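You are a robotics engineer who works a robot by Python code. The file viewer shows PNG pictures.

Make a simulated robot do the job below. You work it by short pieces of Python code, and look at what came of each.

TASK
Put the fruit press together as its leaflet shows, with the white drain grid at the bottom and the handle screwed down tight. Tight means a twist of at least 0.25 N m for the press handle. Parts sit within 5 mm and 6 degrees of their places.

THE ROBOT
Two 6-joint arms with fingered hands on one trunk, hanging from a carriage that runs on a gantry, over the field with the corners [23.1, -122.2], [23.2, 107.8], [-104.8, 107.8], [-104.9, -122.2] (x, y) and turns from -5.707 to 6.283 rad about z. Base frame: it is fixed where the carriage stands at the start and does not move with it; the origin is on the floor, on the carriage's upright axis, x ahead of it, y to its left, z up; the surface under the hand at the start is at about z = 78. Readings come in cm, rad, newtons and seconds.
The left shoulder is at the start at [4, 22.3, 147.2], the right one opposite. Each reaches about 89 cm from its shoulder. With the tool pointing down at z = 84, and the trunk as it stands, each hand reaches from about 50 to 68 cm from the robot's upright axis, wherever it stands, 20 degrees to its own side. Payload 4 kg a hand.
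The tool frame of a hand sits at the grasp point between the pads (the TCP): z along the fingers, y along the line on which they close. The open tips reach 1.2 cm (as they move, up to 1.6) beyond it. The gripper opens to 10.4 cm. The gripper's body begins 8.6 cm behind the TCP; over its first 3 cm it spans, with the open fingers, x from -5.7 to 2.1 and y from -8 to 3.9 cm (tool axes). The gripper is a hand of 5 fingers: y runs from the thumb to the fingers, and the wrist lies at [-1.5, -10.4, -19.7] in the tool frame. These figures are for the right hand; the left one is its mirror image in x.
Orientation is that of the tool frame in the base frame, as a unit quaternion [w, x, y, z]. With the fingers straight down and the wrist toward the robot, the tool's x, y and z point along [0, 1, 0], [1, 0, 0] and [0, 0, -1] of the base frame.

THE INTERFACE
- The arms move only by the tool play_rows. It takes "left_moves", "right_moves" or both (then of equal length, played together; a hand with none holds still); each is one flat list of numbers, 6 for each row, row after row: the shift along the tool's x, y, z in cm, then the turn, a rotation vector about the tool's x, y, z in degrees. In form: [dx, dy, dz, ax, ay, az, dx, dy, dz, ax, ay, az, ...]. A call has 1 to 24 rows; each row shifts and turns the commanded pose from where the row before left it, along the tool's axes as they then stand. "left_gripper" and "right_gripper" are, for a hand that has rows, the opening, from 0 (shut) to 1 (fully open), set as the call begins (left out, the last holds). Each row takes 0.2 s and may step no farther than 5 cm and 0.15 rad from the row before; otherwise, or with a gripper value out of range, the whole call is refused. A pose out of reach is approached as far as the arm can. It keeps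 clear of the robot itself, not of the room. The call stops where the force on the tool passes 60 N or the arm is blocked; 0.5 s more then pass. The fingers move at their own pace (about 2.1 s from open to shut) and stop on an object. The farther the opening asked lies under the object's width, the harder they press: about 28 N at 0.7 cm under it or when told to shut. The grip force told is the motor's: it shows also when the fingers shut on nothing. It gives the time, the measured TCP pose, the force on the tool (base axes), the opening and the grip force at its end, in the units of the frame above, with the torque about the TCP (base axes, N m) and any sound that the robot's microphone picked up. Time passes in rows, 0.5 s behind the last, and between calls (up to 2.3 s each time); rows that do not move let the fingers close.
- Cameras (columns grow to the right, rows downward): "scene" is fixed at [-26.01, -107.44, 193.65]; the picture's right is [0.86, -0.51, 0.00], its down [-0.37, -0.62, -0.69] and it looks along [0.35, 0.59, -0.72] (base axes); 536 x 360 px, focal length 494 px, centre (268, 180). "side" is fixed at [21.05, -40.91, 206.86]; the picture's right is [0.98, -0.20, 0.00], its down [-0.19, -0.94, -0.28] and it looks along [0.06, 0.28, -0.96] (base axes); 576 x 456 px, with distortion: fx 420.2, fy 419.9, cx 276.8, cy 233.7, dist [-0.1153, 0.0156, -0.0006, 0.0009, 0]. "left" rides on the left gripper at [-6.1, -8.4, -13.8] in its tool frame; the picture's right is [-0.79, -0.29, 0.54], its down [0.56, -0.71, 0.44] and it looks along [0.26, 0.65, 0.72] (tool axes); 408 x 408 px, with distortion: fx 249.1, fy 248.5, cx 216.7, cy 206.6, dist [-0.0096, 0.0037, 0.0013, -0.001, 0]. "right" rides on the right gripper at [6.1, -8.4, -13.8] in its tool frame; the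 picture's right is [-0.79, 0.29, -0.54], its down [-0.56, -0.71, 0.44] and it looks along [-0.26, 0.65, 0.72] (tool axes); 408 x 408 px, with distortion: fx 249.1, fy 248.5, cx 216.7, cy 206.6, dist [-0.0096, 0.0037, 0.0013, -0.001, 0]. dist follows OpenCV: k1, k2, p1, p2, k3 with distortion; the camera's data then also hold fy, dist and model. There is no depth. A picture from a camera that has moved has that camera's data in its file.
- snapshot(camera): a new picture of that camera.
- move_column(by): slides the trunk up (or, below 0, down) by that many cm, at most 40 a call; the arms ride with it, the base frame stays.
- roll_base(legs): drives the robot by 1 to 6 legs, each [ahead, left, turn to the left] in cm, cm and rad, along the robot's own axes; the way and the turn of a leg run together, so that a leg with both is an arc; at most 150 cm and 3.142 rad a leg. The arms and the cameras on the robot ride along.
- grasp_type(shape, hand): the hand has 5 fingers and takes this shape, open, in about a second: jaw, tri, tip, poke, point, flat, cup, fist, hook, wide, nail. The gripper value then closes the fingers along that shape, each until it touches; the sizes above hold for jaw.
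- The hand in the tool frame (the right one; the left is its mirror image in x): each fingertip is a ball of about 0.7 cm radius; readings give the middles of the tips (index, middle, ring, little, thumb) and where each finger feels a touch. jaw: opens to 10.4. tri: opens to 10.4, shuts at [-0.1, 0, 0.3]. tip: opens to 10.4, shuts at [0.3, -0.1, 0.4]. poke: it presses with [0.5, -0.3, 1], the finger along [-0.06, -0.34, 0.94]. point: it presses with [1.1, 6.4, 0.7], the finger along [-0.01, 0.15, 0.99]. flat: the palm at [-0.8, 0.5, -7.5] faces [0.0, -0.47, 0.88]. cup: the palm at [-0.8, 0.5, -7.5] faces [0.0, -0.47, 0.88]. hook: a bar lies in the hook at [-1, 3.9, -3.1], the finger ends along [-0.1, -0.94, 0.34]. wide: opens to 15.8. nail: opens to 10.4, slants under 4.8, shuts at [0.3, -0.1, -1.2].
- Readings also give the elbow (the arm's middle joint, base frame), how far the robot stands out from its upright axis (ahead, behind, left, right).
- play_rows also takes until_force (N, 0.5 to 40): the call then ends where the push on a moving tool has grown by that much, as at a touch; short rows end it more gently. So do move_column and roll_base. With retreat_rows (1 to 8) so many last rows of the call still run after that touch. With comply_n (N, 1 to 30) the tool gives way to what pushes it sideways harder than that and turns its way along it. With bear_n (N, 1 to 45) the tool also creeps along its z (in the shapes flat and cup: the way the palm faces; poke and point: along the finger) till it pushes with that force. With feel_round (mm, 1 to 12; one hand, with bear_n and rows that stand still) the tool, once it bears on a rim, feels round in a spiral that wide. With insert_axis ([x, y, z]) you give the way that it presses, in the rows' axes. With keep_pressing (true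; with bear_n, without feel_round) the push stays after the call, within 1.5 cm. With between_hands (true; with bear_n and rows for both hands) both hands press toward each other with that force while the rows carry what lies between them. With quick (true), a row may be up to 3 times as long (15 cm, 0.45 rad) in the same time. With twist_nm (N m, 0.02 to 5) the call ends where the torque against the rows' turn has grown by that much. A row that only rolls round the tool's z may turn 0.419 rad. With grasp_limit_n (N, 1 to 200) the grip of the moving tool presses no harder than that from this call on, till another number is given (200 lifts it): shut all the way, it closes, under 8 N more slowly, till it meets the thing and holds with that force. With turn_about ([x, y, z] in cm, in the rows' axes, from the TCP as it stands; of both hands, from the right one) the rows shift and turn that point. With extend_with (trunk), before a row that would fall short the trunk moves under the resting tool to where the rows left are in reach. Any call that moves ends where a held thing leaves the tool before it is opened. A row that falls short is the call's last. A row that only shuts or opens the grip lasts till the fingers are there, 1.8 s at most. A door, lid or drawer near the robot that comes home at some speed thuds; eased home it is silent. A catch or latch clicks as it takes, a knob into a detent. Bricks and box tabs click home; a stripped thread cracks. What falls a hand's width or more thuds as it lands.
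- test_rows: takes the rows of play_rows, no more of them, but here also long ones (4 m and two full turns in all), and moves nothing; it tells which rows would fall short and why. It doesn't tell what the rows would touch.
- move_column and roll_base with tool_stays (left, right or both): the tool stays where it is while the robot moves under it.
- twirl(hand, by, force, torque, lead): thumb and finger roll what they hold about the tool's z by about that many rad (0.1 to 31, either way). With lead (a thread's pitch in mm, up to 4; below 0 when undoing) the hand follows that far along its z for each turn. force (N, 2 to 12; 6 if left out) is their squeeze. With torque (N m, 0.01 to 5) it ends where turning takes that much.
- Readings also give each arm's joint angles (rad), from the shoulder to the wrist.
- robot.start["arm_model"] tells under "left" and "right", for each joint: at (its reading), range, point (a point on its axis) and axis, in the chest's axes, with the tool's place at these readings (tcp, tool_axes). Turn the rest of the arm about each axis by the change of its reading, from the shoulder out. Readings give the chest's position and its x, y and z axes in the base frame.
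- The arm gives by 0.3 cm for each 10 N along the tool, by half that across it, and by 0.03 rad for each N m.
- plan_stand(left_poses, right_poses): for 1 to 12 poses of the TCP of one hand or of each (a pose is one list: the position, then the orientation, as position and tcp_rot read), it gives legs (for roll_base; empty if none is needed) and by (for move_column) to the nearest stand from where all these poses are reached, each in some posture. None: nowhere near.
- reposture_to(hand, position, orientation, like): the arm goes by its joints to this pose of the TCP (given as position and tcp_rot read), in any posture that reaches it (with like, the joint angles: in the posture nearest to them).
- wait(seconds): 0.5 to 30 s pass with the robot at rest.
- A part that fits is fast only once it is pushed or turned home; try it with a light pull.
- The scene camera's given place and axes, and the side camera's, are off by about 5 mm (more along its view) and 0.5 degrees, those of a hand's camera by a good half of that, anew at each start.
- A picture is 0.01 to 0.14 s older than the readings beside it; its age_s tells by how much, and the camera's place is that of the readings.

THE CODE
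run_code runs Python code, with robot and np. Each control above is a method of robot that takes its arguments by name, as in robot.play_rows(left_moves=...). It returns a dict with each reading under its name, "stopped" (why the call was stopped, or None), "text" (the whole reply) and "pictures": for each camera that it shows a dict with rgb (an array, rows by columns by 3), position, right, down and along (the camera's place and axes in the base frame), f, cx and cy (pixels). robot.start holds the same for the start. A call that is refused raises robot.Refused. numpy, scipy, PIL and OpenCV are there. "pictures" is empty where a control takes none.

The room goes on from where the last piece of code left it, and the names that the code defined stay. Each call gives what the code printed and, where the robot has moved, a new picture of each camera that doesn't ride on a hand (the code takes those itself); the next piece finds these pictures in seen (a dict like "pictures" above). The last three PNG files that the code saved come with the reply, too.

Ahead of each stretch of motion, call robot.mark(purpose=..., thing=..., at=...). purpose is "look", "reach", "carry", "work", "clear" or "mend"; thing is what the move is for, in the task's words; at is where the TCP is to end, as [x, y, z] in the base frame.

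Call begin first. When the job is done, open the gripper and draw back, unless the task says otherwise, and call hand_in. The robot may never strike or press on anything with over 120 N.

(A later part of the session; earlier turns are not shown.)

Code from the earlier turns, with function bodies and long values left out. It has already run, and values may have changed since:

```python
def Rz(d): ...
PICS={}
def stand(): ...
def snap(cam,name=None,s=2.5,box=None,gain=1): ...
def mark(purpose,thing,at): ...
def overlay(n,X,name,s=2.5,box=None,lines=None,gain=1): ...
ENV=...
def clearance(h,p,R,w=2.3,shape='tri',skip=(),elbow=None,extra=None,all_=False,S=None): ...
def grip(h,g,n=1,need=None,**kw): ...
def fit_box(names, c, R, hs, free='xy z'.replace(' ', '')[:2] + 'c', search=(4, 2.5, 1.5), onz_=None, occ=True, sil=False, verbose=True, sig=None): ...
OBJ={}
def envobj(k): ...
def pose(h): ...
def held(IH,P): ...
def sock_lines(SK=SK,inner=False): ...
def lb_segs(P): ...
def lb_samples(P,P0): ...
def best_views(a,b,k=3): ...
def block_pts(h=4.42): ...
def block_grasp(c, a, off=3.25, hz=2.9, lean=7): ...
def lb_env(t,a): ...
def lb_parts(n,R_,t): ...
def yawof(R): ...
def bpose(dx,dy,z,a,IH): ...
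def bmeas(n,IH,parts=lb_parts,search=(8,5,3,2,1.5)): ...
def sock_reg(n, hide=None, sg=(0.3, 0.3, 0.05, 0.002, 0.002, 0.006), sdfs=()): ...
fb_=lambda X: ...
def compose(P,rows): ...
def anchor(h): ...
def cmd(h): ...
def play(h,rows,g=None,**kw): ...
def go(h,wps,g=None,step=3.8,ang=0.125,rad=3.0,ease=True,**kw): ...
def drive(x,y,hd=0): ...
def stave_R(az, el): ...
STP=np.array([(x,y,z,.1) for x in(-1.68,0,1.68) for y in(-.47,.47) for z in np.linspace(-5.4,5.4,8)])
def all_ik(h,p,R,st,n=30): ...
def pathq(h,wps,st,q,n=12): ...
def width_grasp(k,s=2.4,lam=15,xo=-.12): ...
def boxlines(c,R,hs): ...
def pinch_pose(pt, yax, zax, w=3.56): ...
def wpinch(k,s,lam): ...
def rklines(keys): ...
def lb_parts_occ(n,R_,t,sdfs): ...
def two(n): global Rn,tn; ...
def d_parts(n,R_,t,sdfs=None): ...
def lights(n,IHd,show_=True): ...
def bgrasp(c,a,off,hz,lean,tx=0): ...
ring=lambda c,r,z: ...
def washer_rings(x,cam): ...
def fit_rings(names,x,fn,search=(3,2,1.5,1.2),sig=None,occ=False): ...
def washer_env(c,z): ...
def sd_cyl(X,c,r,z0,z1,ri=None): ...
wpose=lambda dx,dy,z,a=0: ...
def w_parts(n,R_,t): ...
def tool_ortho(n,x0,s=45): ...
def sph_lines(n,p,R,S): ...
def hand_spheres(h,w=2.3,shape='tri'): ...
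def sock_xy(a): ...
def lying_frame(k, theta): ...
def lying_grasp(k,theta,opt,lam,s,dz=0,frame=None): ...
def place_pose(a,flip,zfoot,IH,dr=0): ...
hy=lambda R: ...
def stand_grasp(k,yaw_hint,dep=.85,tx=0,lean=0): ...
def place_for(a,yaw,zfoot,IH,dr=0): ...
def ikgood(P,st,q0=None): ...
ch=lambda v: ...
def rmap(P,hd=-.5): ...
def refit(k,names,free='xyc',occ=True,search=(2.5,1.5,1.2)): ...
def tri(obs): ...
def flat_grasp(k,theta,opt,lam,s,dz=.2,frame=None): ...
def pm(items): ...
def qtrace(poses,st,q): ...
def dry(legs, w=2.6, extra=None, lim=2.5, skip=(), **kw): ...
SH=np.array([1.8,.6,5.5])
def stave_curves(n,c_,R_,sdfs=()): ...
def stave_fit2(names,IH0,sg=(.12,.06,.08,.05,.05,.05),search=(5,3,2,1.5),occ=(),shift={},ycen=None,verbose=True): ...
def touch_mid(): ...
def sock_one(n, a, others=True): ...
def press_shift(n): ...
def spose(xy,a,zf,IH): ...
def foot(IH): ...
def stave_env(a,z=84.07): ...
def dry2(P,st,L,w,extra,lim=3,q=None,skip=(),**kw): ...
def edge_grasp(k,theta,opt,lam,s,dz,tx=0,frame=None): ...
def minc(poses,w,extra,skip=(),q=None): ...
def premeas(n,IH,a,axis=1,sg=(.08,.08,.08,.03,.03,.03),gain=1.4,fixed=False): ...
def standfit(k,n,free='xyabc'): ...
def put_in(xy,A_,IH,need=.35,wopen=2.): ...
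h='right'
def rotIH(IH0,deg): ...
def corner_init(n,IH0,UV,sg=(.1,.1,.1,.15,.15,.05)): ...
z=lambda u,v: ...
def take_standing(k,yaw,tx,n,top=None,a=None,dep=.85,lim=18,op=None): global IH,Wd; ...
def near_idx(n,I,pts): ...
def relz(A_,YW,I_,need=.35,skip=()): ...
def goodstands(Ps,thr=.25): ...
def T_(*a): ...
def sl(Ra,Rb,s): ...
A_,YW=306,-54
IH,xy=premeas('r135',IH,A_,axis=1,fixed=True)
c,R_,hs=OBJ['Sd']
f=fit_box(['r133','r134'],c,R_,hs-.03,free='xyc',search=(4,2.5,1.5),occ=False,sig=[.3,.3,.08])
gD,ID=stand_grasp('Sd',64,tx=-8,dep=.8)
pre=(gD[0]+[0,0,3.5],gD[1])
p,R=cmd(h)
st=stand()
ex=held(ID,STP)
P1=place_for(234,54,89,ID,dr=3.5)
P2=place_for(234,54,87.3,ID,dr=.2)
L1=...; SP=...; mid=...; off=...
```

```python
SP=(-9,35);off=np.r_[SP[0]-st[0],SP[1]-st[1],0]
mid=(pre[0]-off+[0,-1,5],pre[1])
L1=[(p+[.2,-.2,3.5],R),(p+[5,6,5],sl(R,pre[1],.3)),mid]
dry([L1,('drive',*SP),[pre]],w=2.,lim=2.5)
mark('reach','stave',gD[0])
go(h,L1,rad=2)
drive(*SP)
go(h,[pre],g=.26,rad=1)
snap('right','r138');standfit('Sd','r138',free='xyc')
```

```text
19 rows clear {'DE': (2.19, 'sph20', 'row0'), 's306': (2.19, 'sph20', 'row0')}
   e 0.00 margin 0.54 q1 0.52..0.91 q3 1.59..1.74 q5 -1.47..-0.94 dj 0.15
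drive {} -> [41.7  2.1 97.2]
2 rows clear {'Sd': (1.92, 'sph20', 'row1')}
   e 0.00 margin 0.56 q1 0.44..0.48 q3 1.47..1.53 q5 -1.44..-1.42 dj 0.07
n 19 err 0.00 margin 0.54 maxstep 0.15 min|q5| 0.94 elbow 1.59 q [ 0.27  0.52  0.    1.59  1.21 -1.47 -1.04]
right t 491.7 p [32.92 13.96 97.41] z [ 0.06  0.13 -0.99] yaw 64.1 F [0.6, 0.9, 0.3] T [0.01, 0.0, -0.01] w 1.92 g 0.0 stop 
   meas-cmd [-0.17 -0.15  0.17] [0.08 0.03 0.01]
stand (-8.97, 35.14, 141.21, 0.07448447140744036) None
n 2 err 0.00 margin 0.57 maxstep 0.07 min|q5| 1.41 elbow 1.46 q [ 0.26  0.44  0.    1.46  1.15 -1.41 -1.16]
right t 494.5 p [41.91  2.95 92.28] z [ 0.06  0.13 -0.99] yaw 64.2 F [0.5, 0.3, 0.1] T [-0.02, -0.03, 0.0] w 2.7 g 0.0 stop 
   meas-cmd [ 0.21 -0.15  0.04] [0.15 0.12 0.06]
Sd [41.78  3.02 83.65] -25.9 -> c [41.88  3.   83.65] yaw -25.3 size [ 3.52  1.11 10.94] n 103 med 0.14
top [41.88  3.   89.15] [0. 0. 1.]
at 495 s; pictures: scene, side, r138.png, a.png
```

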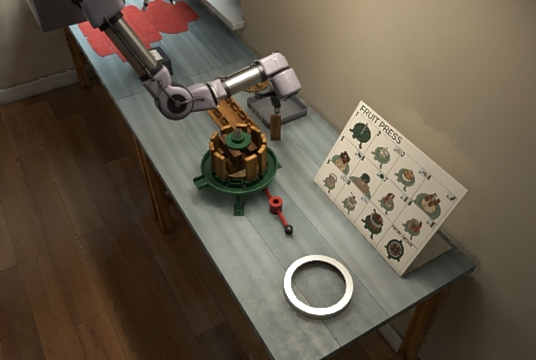

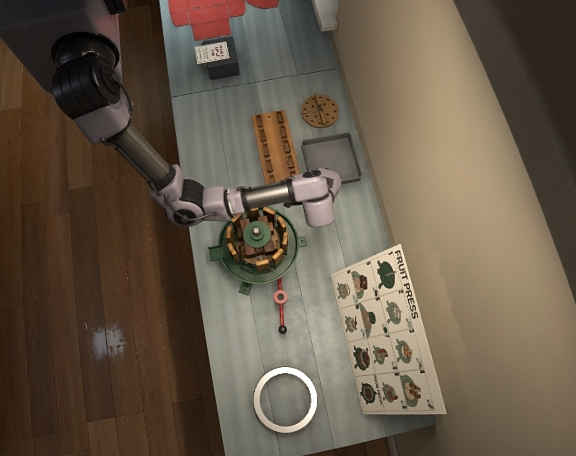

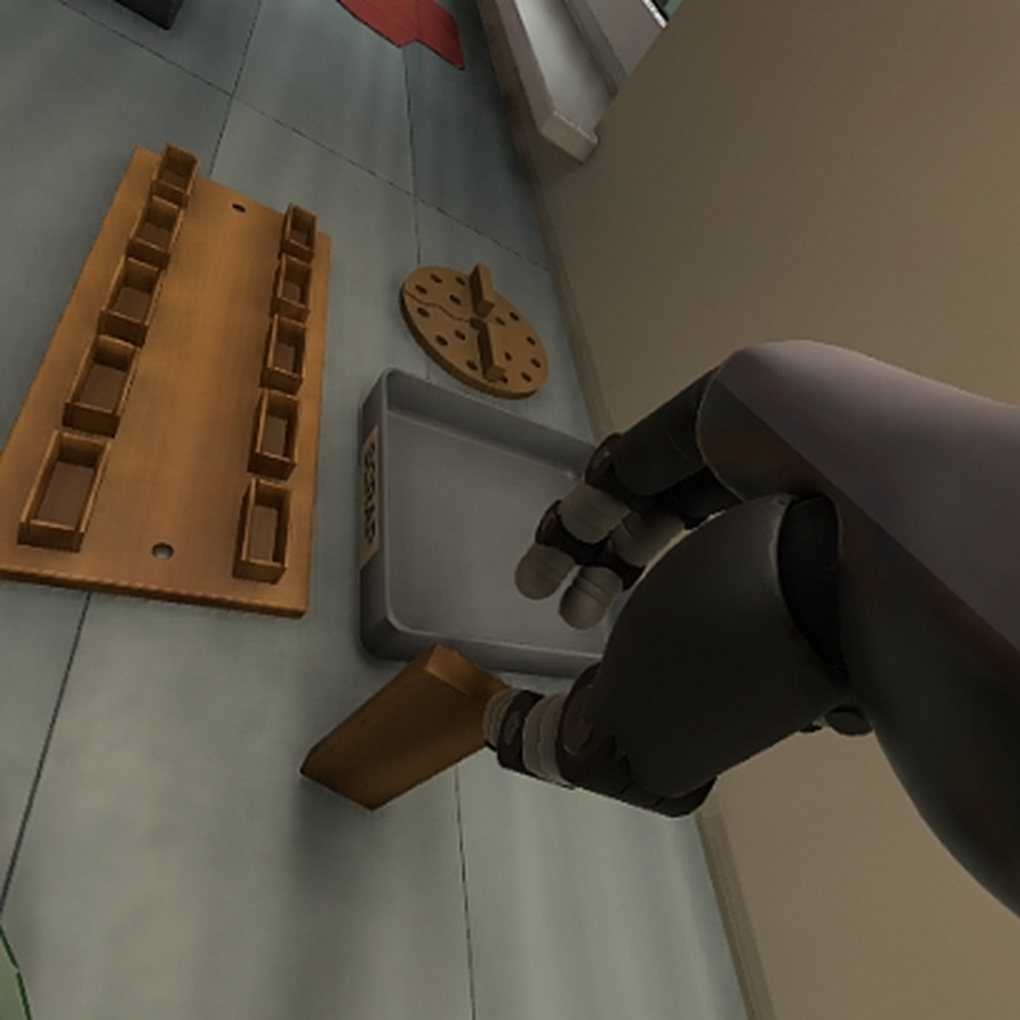

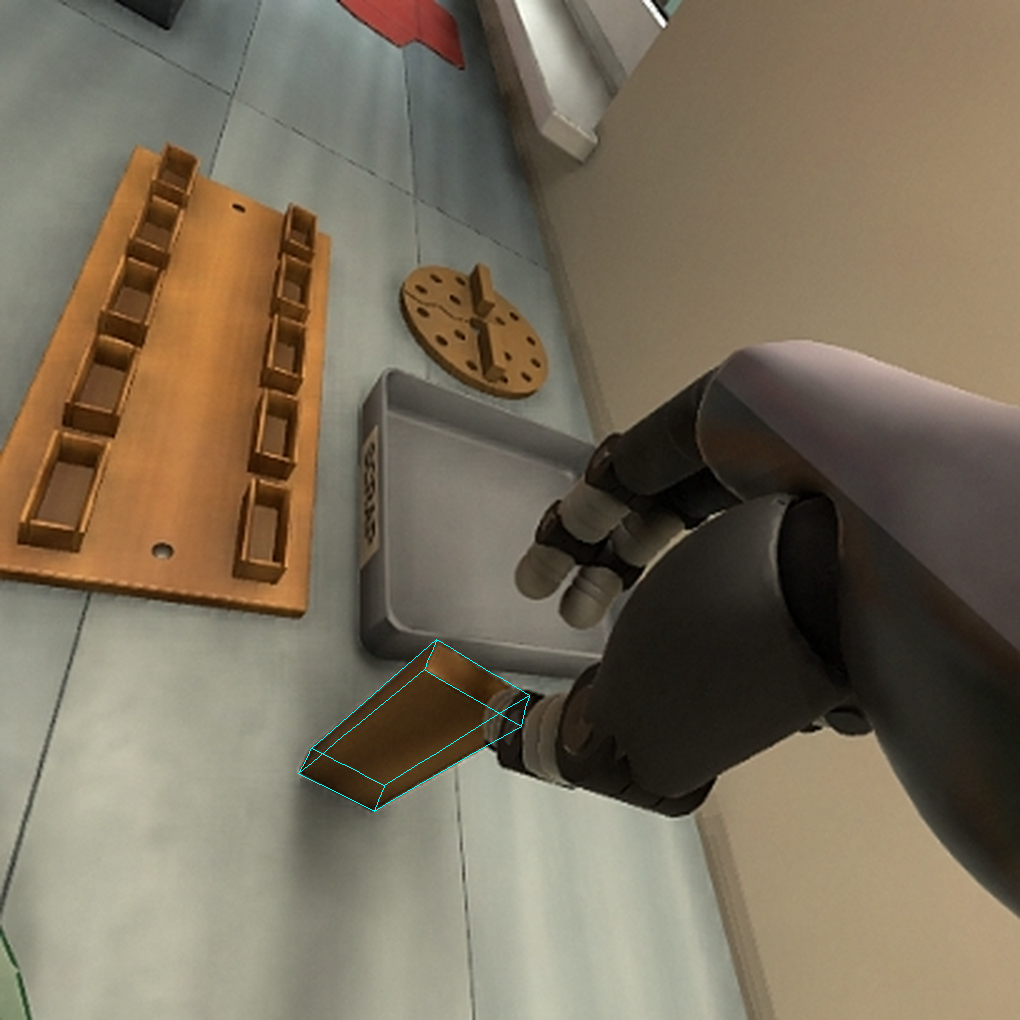

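```python
take_standing('Sd',64,-8,'r139',top=(41.84,2.98,89.03),a=-25.5,dep=.8)
```

```text
n 5 err 0.01 margin 0.60 maxstep 0.04 min|q5| 1.37 elbow 1.33 q [ 0.28  0.41  0.    1.33  1.13 -1.37 -1.27]
right t 496.0 p [41.84  3.14 88.55] z [ 0.06  0.13 -0.99] yaw 64.3 F [0.8, 0.7, -0.6] T [0.02, 0.05, 0.01] w 2.7 g 0.1 stop 
   meas-cmd [ 0.08  0.09 -0.06] [ 0.15  0.08 -0.21]
[[-0.73, 2.18, 4.89], [0.94, 2.22, 4.96], [0.01, -2.01, 4.43]]
right t 497.7 p [41.83  3.14 88.56] z [ 0.06  0.13 -0.99] yaw 64.3 F [-1.2, 0.9, 0.8] T [-0.01, 0.01, 0.03] w 0.61 g 18.0 stop 
    right_touch: [[0.65, 0.5, 0.28], [-0.98, 0.4, 0.32], -, -, [-0.06, -0.78, 0.28]]
   meas-cmd [ 0.04  0.06 -0.04] [ 0.1   0.04 -0.14]
[[-0.7, 1.0, 4.82], [0.96, 1.06, 4.7], [-0.05, -1.11, 4.51]]
in hand dx [-0.1   0.03  0.01] deg [-2.64  0.97  1.76] | axis [-0.   -0.05  1.  ] foot [41.96  3.48 78.03] +- [0.04 0.03 0.08] yaw -27.1 n 180
at 498 s; pictures: scene, side, r139.png, a.png
```

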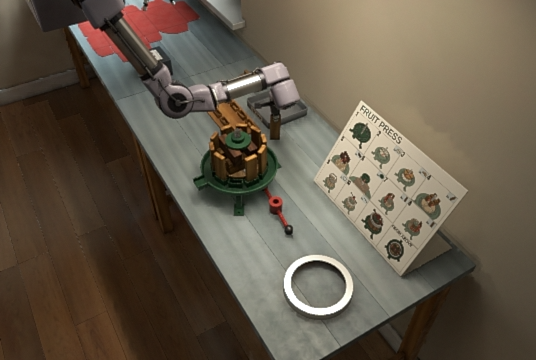

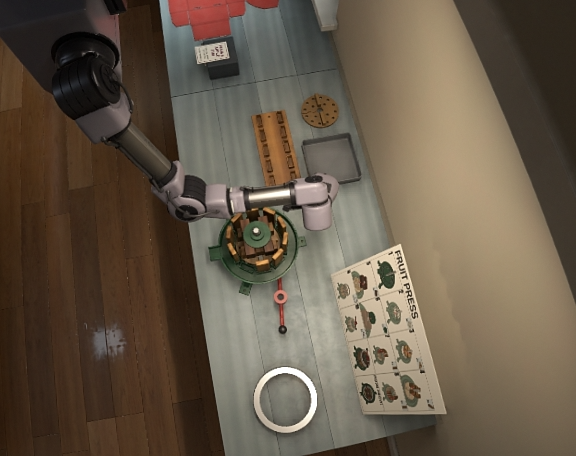

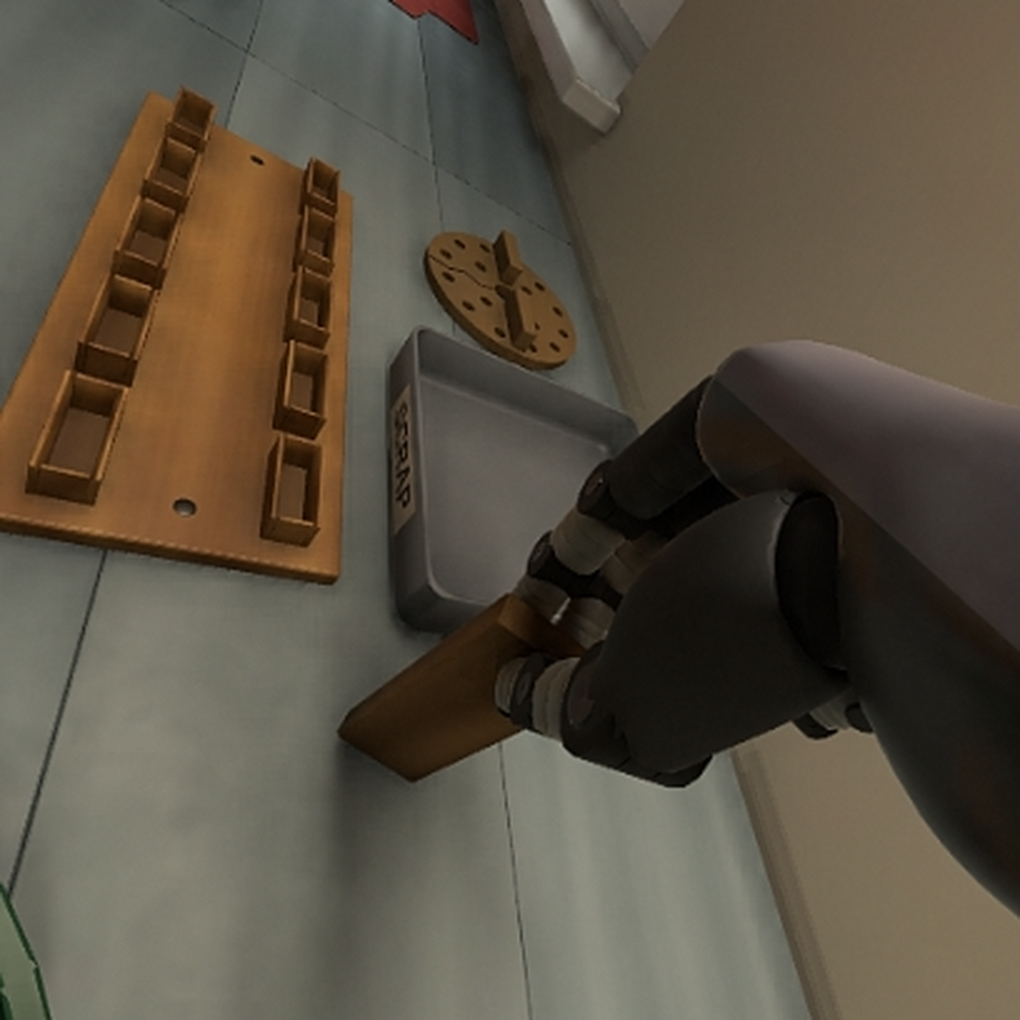

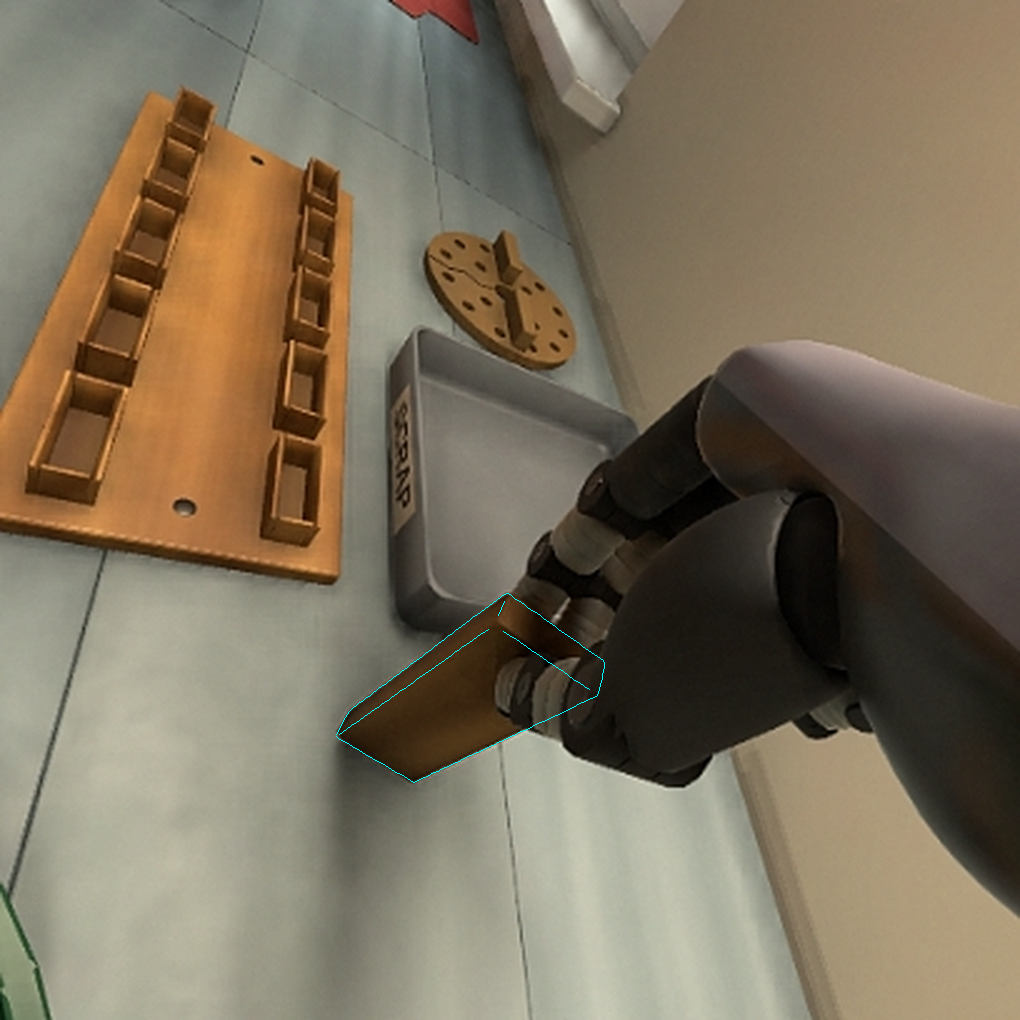

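```python
A_,YW=234,54;S2=(-29,25)
p,R=cmd(h);ex=held(IH,STP);P1=place_for(A_,YW,89,IH,dr=3.5);P2=place_for(A_,YW,87.3,IH,dr=.2)
up=(np.array([38,-15,100.]),sl(R,P1[1],.7))
L1=[(p+[0,0,3],R),(p+[0,-3,9],sl(R,P1[1],.2)),up];L2_=[(P1[0]+[.5,-2,.5],P1[1]),P1,P2]
dry([L1,('drive',*S2),L2_],w=.6,extra=ex,lim=2.5)
print(relz(A_,YW,IH,need=.2)[0])
```

```text
9 rows clear {'table': (1.68, 'sph73', 'row0')}
   e 0.00 margin 0.57 q1 0.42..0.91 q3 1.38..1.56 q5 -1.44..-1.36 dj 0.09
drive {'rim': 3.72, 's306': 3.05, 's270': 3.3} -> [ 18.  -25.1 100. ]
5 rows clear {'sockets': (1.0, 'sph41', 'row4'), 'plateB': (1.06, 'sph65', 'row4'), 'LS': (1.31, 'sph49', 'row4'), 'DW': (1.14, 'sph67', 'row4'), 's198': (1.23, 'sph49', 'row4'), 's270': (1.23, 'sph81', 'row4'), 'spindle': (2.15, 'sph6', 'row4'), 'washer': (2.17, 'sph5', 'row4')}
   e 0.01 margin 0.71 q1 0.80..0.98 q3 1.48..1.76 q5 -1.29..-1.13 dj 0.17
85.59999999999991
at 498 s; pictures: none, as the robot has not moved
```

```python
mark('carry','stave',place_for(A_,YW,85.6,IH)[0])
go(h,L1,rad=2,step=3.4)
drive(*S2)
go(h,L2_,rad=2,step=2.6)
IHb=IH
IH,xy=premeas('r140',IH,A_,axis=1,fixed=True)
tp,tR=PICS['r140']['tp'],PICS['r140']['tR'];c_=tp+tR@IH[1];R_=tR@IH[0]
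overlay('r140',None,'b.png',7,(110,220,250,340),[],2.2)
overlay('r140',None,'a.png',7,(110,220,250,340),boxlines(c_,R_,SH)+sock_lines(),2.2)
```

```text
n 9 err 0.00 margin 0.57 maxstep 0.09 min|q5| 1.36 elbow 1.38 q [ 0.22  0.91  0.    1.38  1.58 -1.37 -1.21]
right t 500.0 p [ 37.84 -14.87  99.98] z [ 0.07  0.09 -0.99] yaw 58.5 F [-0.2, 0.6, -0.2] T [0.02, -0.01, 0.03] w 0.6 g 17.5 stop 
    right_touch: [[0.6, 0.41, 0.44], [-1.04, 0.43, 0.29], -, -, [-0.11, -0.8, 0.26]]
   meas-cmd [-0.16  0.13 -0.02] [-0.02  0.07  0.27]
stand (-28.94, 25.13, 141.13, 0.08021403891183722) None
n 7 err 0.00 margin 0.69 maxstep 0.12 min|q5| 1.12 elbow 1.46 q [ 0.02  0.81  0.    1.75  1.37 -1.21 -0.91]
right t 503.8 p [ 16.75 -14.73  98.01] z [ 0.07  0.07 -1.  ] yaw 55.8 F [-1.1, -0.4, 0.2] T [0.01, -0.01, 0.02] w 0.6 g 17.9 stop 
    right_touch: [[0.63, 0.35, 0.47], [-1.04, 0.42, 0.28], -, -, [-0.14, -0.89, 0.25]]
   meas-cmd [ 0.   -0.11  0.18] [0.12 0.17 0.3 ]
in hand dx [ 0.03 -0.07 -0.01] deg [ 1.13  1.46 -0.41] | axis [0.03 0.   1.  ] foot [ 16.42 -14.98  87.48] +- [0.04 0.03 0.07] yaw -35.2 n 349
shift [ 0.13 -0.03 -0.01] deg [ 0.01 -0.01  0.2 ] n 143
socket [ 17.08 -14.69] [ 0.13 -0.03 -0.01] foot-socket radial, tangential [ 0.62 -0.36]
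at 504 s; pictures: scene, side, r140.png, b.png, a.png
```

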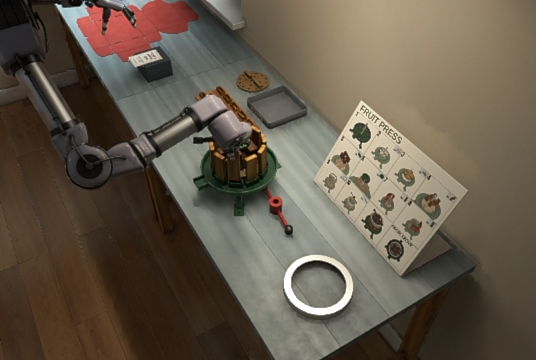

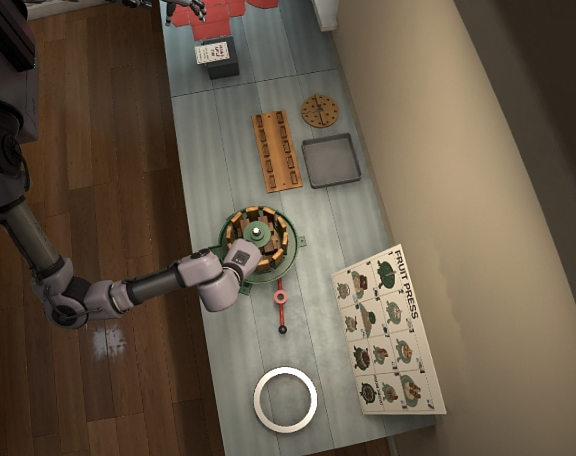

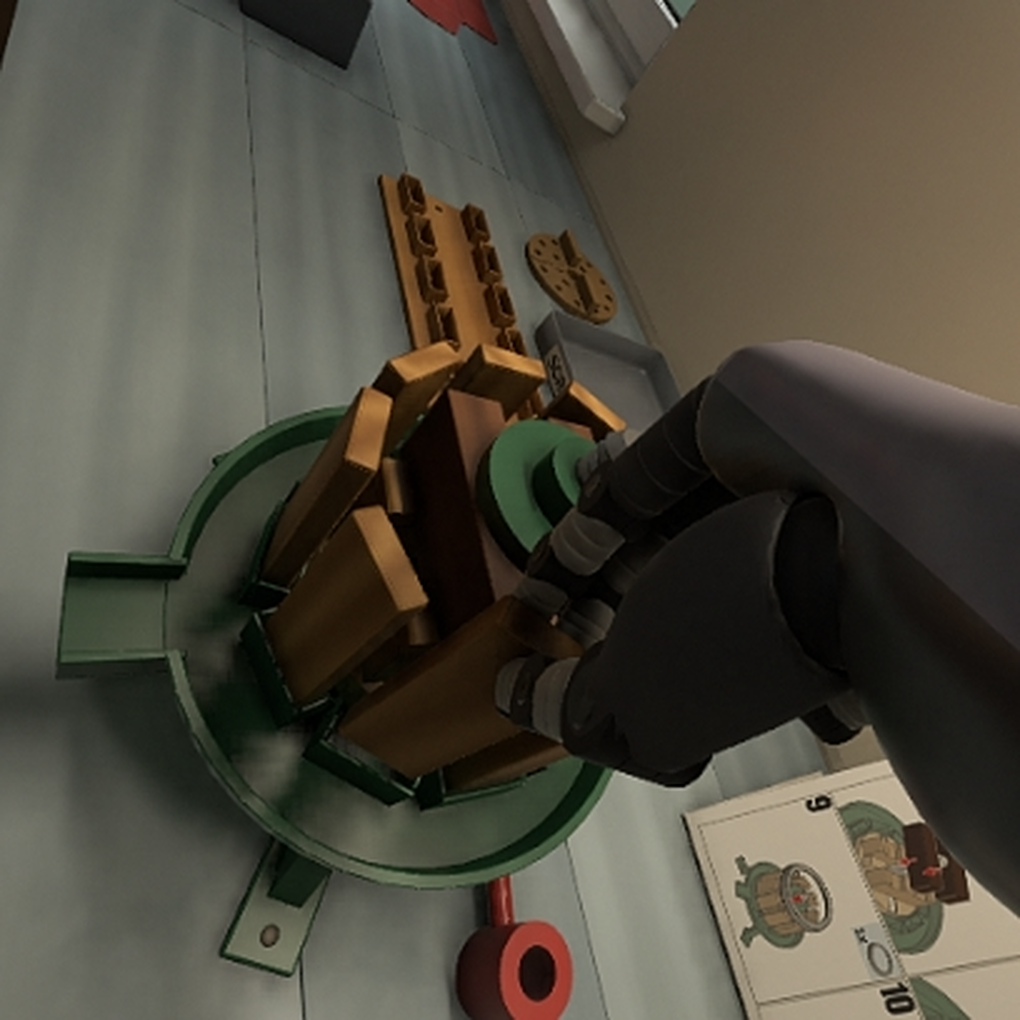

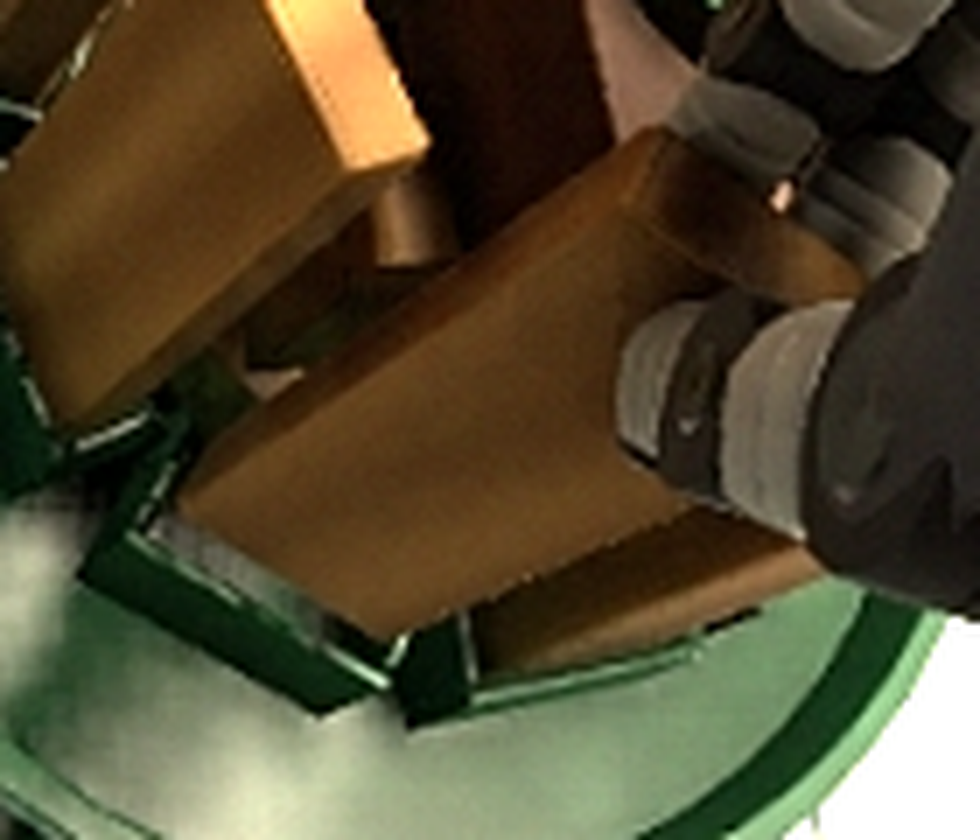

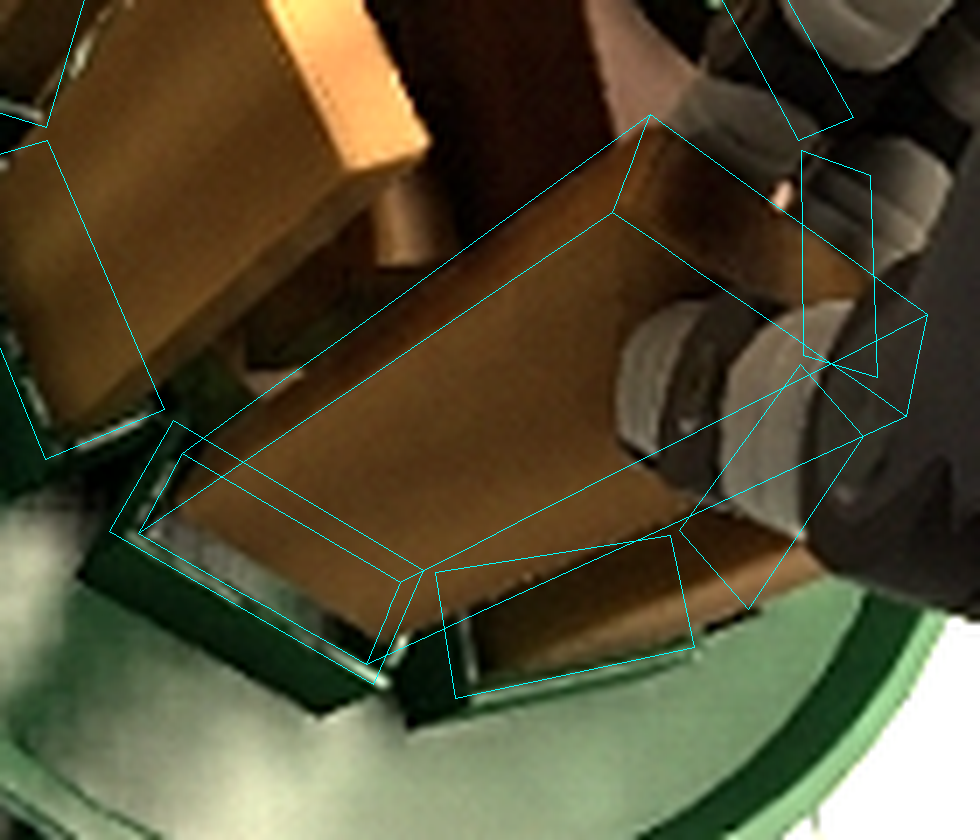

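```python
n='r140'
uv=near_idx(n,IHb,[z(170,507),z(386,646),z(622,208),z(660,120)]);print(uv)
I1=corner_init(n,IHb,uv,sg=(.05,.05,.05,.05,.05,.02))
c_=tp+tR@I1[1];R_=tR@I1[0];print(c_-5.5*R_[:,2],R_[:,2],yawof(R_),sock_xy(A_))
overlay(n,None,'a.png',7,(110,220,250,340),boxlines(c_,R_,SH)+[L+[.13,-.05,0] for L in sock_lines()],2.0)
```

```text
[(0, (134.28571428571428, 292.42857142857144)), (4, (165.14285714285714, 312.2857142857143)), (1, (198.85714285714286, 249.71428571428572)), (3, (204.28571428571428, 237.14285714285714))]
[-0.05 -0.01 -0.01] [-0.7   0.65  1.16] [[-0.2, 0.3], [0.2, -0.3], [-0.2, 0.1], [-0.0, -0.4]]
[ 16.8  -14.77  87.48] [ 0.01 -0.02  1.  ] -36.78217329343024 [ 16.95 -14.66]
at 504 s; pictures: a.png
```

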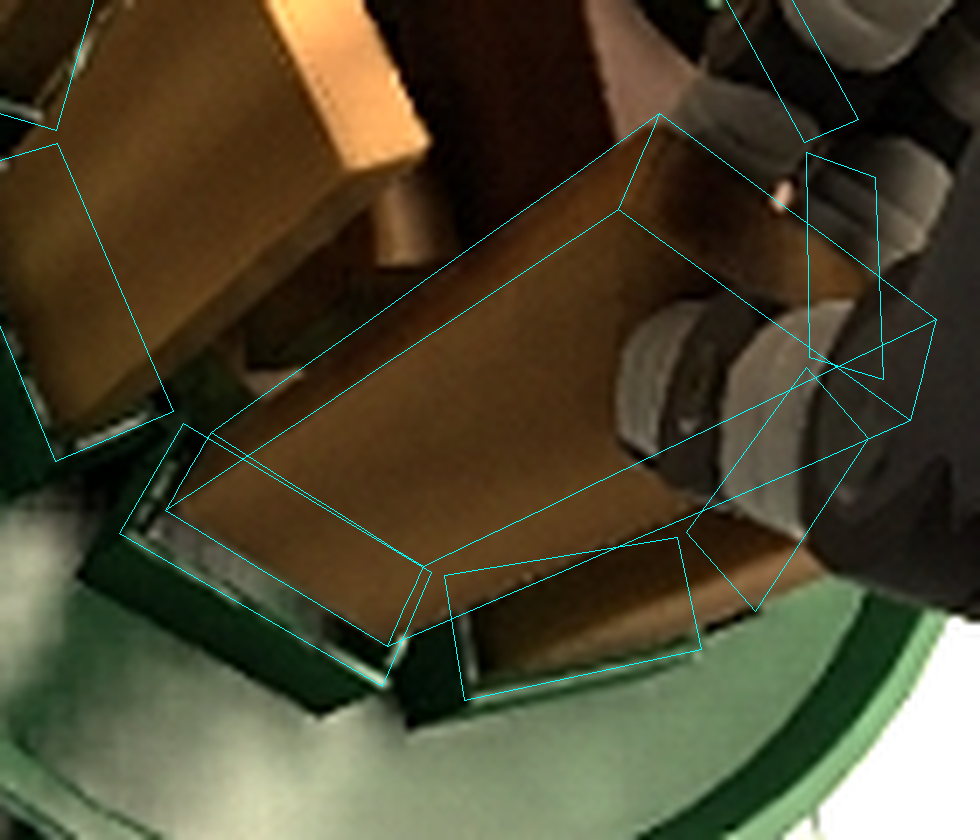

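```python
IH=I1
ft,r=put_in(sock_xy(A_)+[.13,-.05],A_,IH,need=.25)
snap('right','r141')
```

```text
release at foot z 85.7 clearance 0.31 {'DW': (0.31, 4), 'washer': (0.46, 5)}
n 6 err 0.00 margin 0.77 maxstep 0.02 min|q5| 1.23 elbow 1.71 q [ 0.04  0.75  0.    1.71  1.32 -1.24 -0.96]
right t 505.5 p [ 16.83 -14.57  96.78] z [ 0.07  0.05 -1.  ] yaw 56.3 F [-0.3, 0.8, 0.9] T [-0.01, -0.02, -0.01] w 0.57 g 18.1 stop stopped in row 6 (right hand): the force on the tool changed by as muc
    right_touch: [[0.64, 0.47, 0.41], [-0.95, 0.36, 0.35], -, -, [-0.09, -0.82, 0.36]]
foot [ 16.91 -14.85  86.25] err [-0.17 -0.14] yaw -36.3 [0. 0. 1.]
at 505 s; pictures: scene, side, r141.png
```

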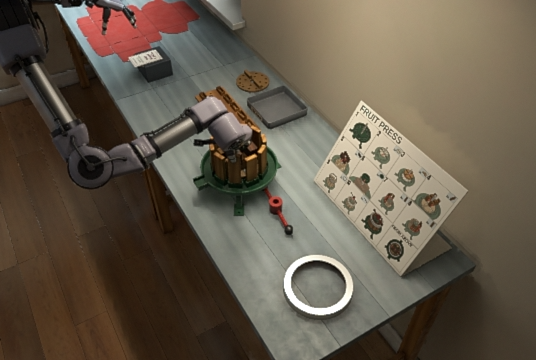

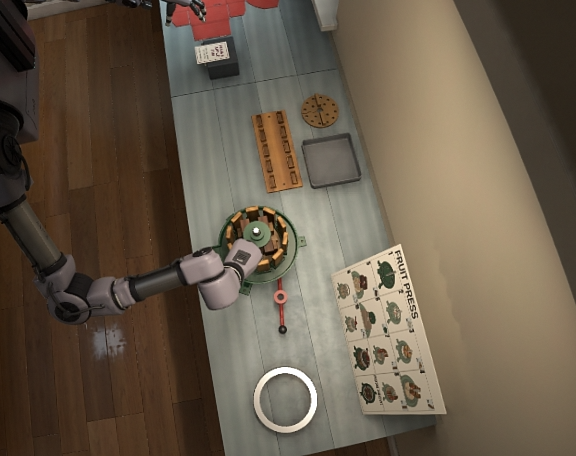

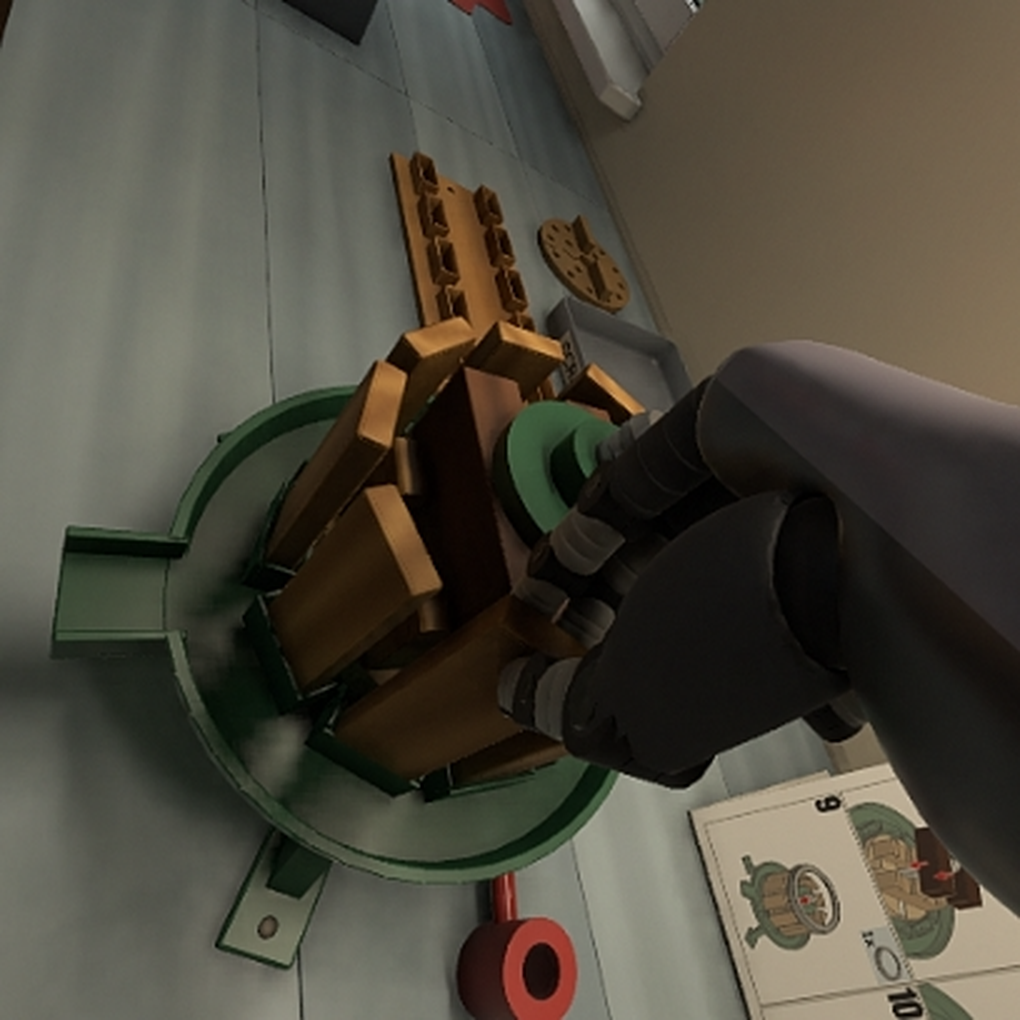

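```python
n='r141';tp,tR=PICS[n]['tp'],PICS[n]['tR'];c_=tp+tR@IH[1];R_=tR@IH[0]
overlay(n,None,'b.png',9,(110,255,215,335),[],2.4)
overlay(n,None,'a.png',9,(110,255,215,335),boxlines(c_,R_,SH)+[L+[.13,-.05,0] for L in sock_lines()],2.4)
print(sock_lines()[6])
```

```text
[[ 15.71 -12.67  86.3 ]
 [ 14.67 -14.1   86.3 ]
 [ 18.18 -16.65  86.3 ]
 [ 19.22 -15.22  86.3 ]
 [ 15.71 -12.67  86.3 ]]
at 505 s; pictures: b.png, a.png
```

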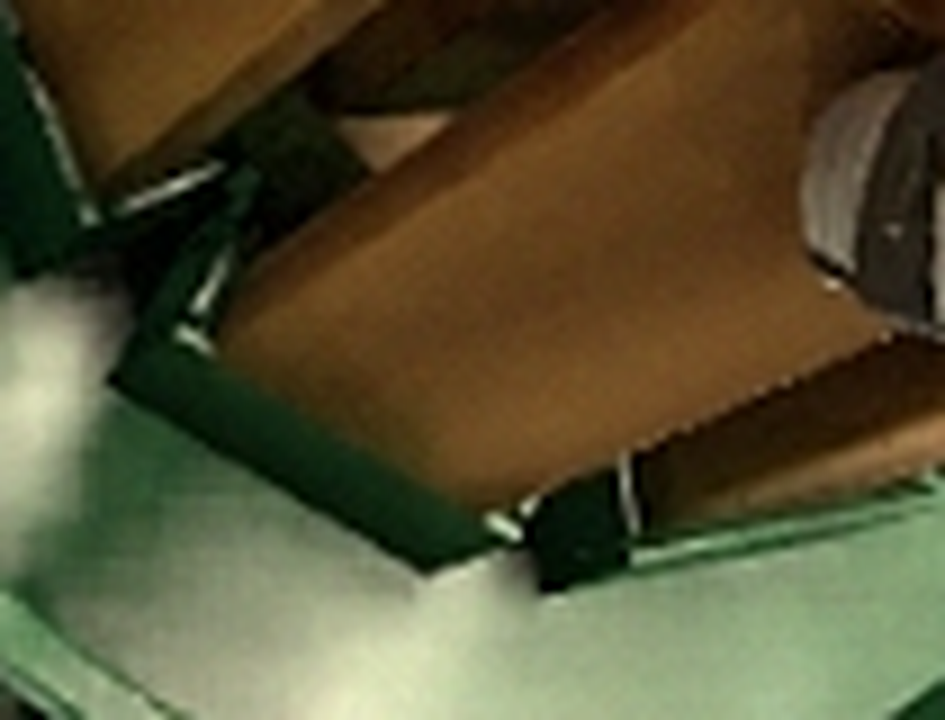

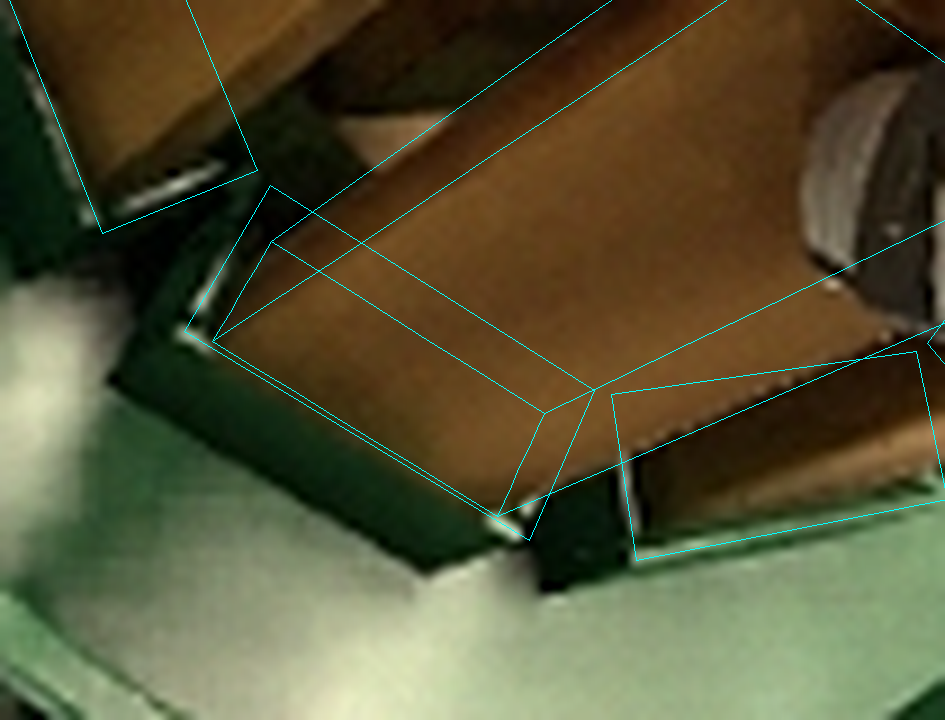

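```python
mark('mend','stave',place_for(A_,YW,85.6,IH)[0])
ft,Rs=foot(IH);xy2=ft[:2]-Rz(A_)[:2,0]*.38
r=go(h,[spose(ft[:2]*.6+xy2*.4,A_,86.45,IH),spose(xy2,A_,86.4,IH),spose(xy2,A_,85.6,IH)],step=.25,ang=.03,rad=0,ease=False,until_force=3)
ft,Rs=foot(IH);print(ft,ft[:2]-xy2)
snap('right','r142')
```

```text
n 6 err 0.00 margin 0.77 maxstep 0.01 min|q5| 1.24 elbow 1.71 q [ 0.04  0.74  0.    1.71  1.31 -1.24 -0.96]
right t 507.0 p [ 17.07 -14.24  95.94] z [ 0.07  0.06 -1.  ] yaw 57.0 F [0.5, 1.0, -0.8] T [-0.01, 0.04, -0.01] w 0.57 g 17.7 stop 
    right_touch: [[0.63, 0.5, 0.45], [-1.04, 0.34, 0.4], -, -, [-0.17, -0.78, 0.29]]
   meas-cmd [ 0.06  0.05 -0.18] [ 0.25 -0.14  0.29]
[ 17.21 -14.44  85.42] [0.08 0.1 ]
at 507 s; pictures: scene, side, r142.png
```

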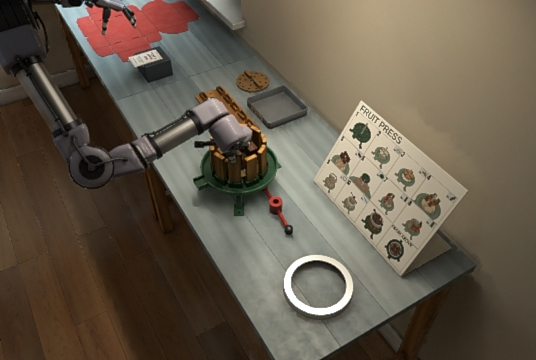

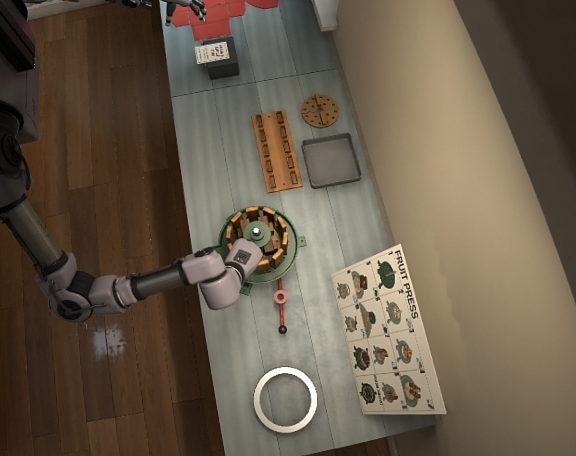

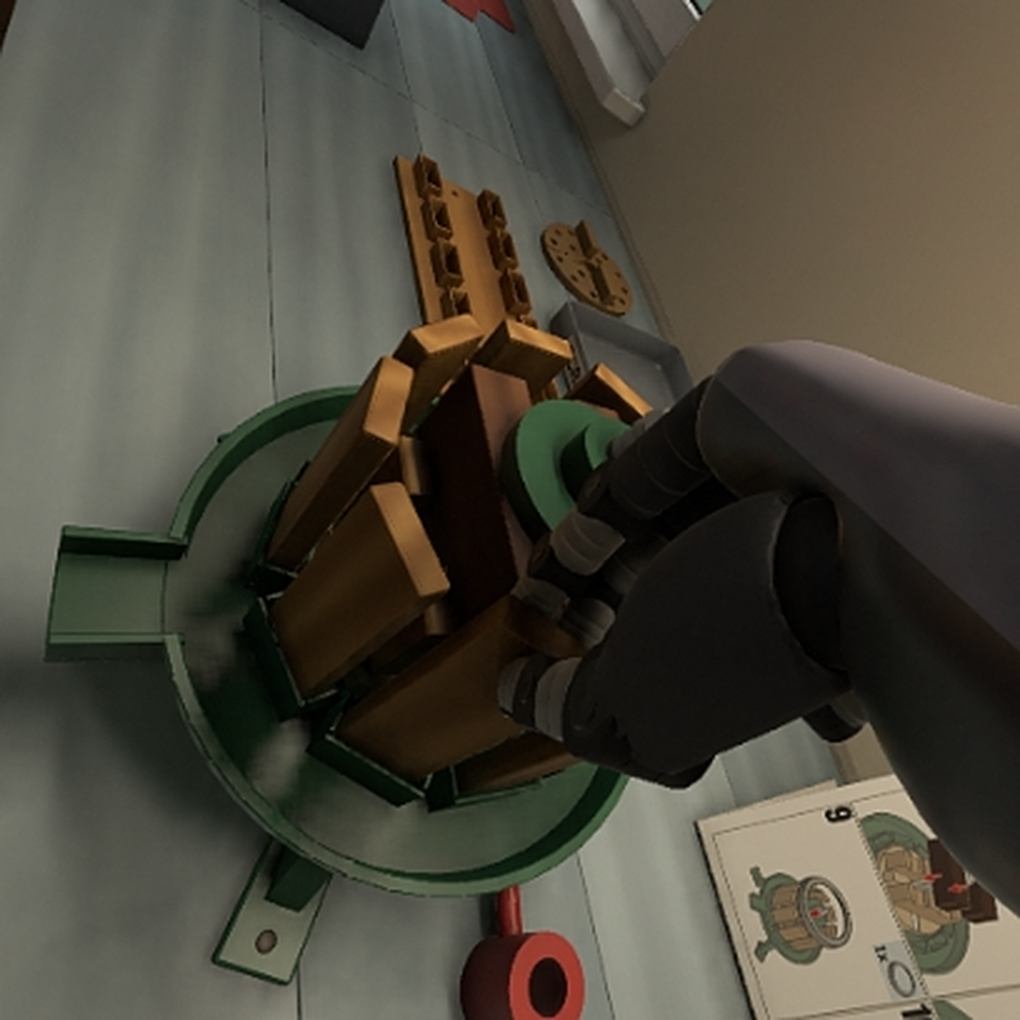

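```python
p,R=pose(h)
for w_ in(1.2,1.6,2.): print(w_,clearance(h,p,R,w=w_,all_=.8))
mark('clear','stave',p+[-1,-1,4])
pc,Rc_=cmd(h)
r=go(h,[(pc+[-.1,-.15,.45],Rc_)],g=.155,rad=0,ease=False)
snap('right','r143')
ENV['s234']=stave_env(234)
```

```text
1.2 {'DW': (0.03, 4), 'washer': (0.26, 5)}
1.6 {'DW': (0.01, 4), 'washer': (0.16, 5)}
2.0 {'DW': (0.02, 4), 'washer': (0.1, 5)}
n 1 err 0.01 margin 0.77 maxstep 0.02 min|q5| 1.24 elbow 1.72 q [ 0.04  0.76  0.    1.72  1.33 -1.24 -0.96]
right t 507.7 p [ 17.08 -14.31  96.44] z [ 0.07  0.05 -1.  ] yaw 56.9 F [-0.8, 0.0, -1.0] T [-0.02, -0.01, 0.0] w 0.93 g 0.0 stop 
    right_touch: [[0.55, 0.42, 0.35], [-0.98, 0.39, 0.4], -, -, [-0.08, -0.84, 0.26]]
   meas-cmd [ 0.14  0.11 -0.04] [-0.01 -0.04  0.09]
at 508 s; pictures: scene, side, r143.png
```

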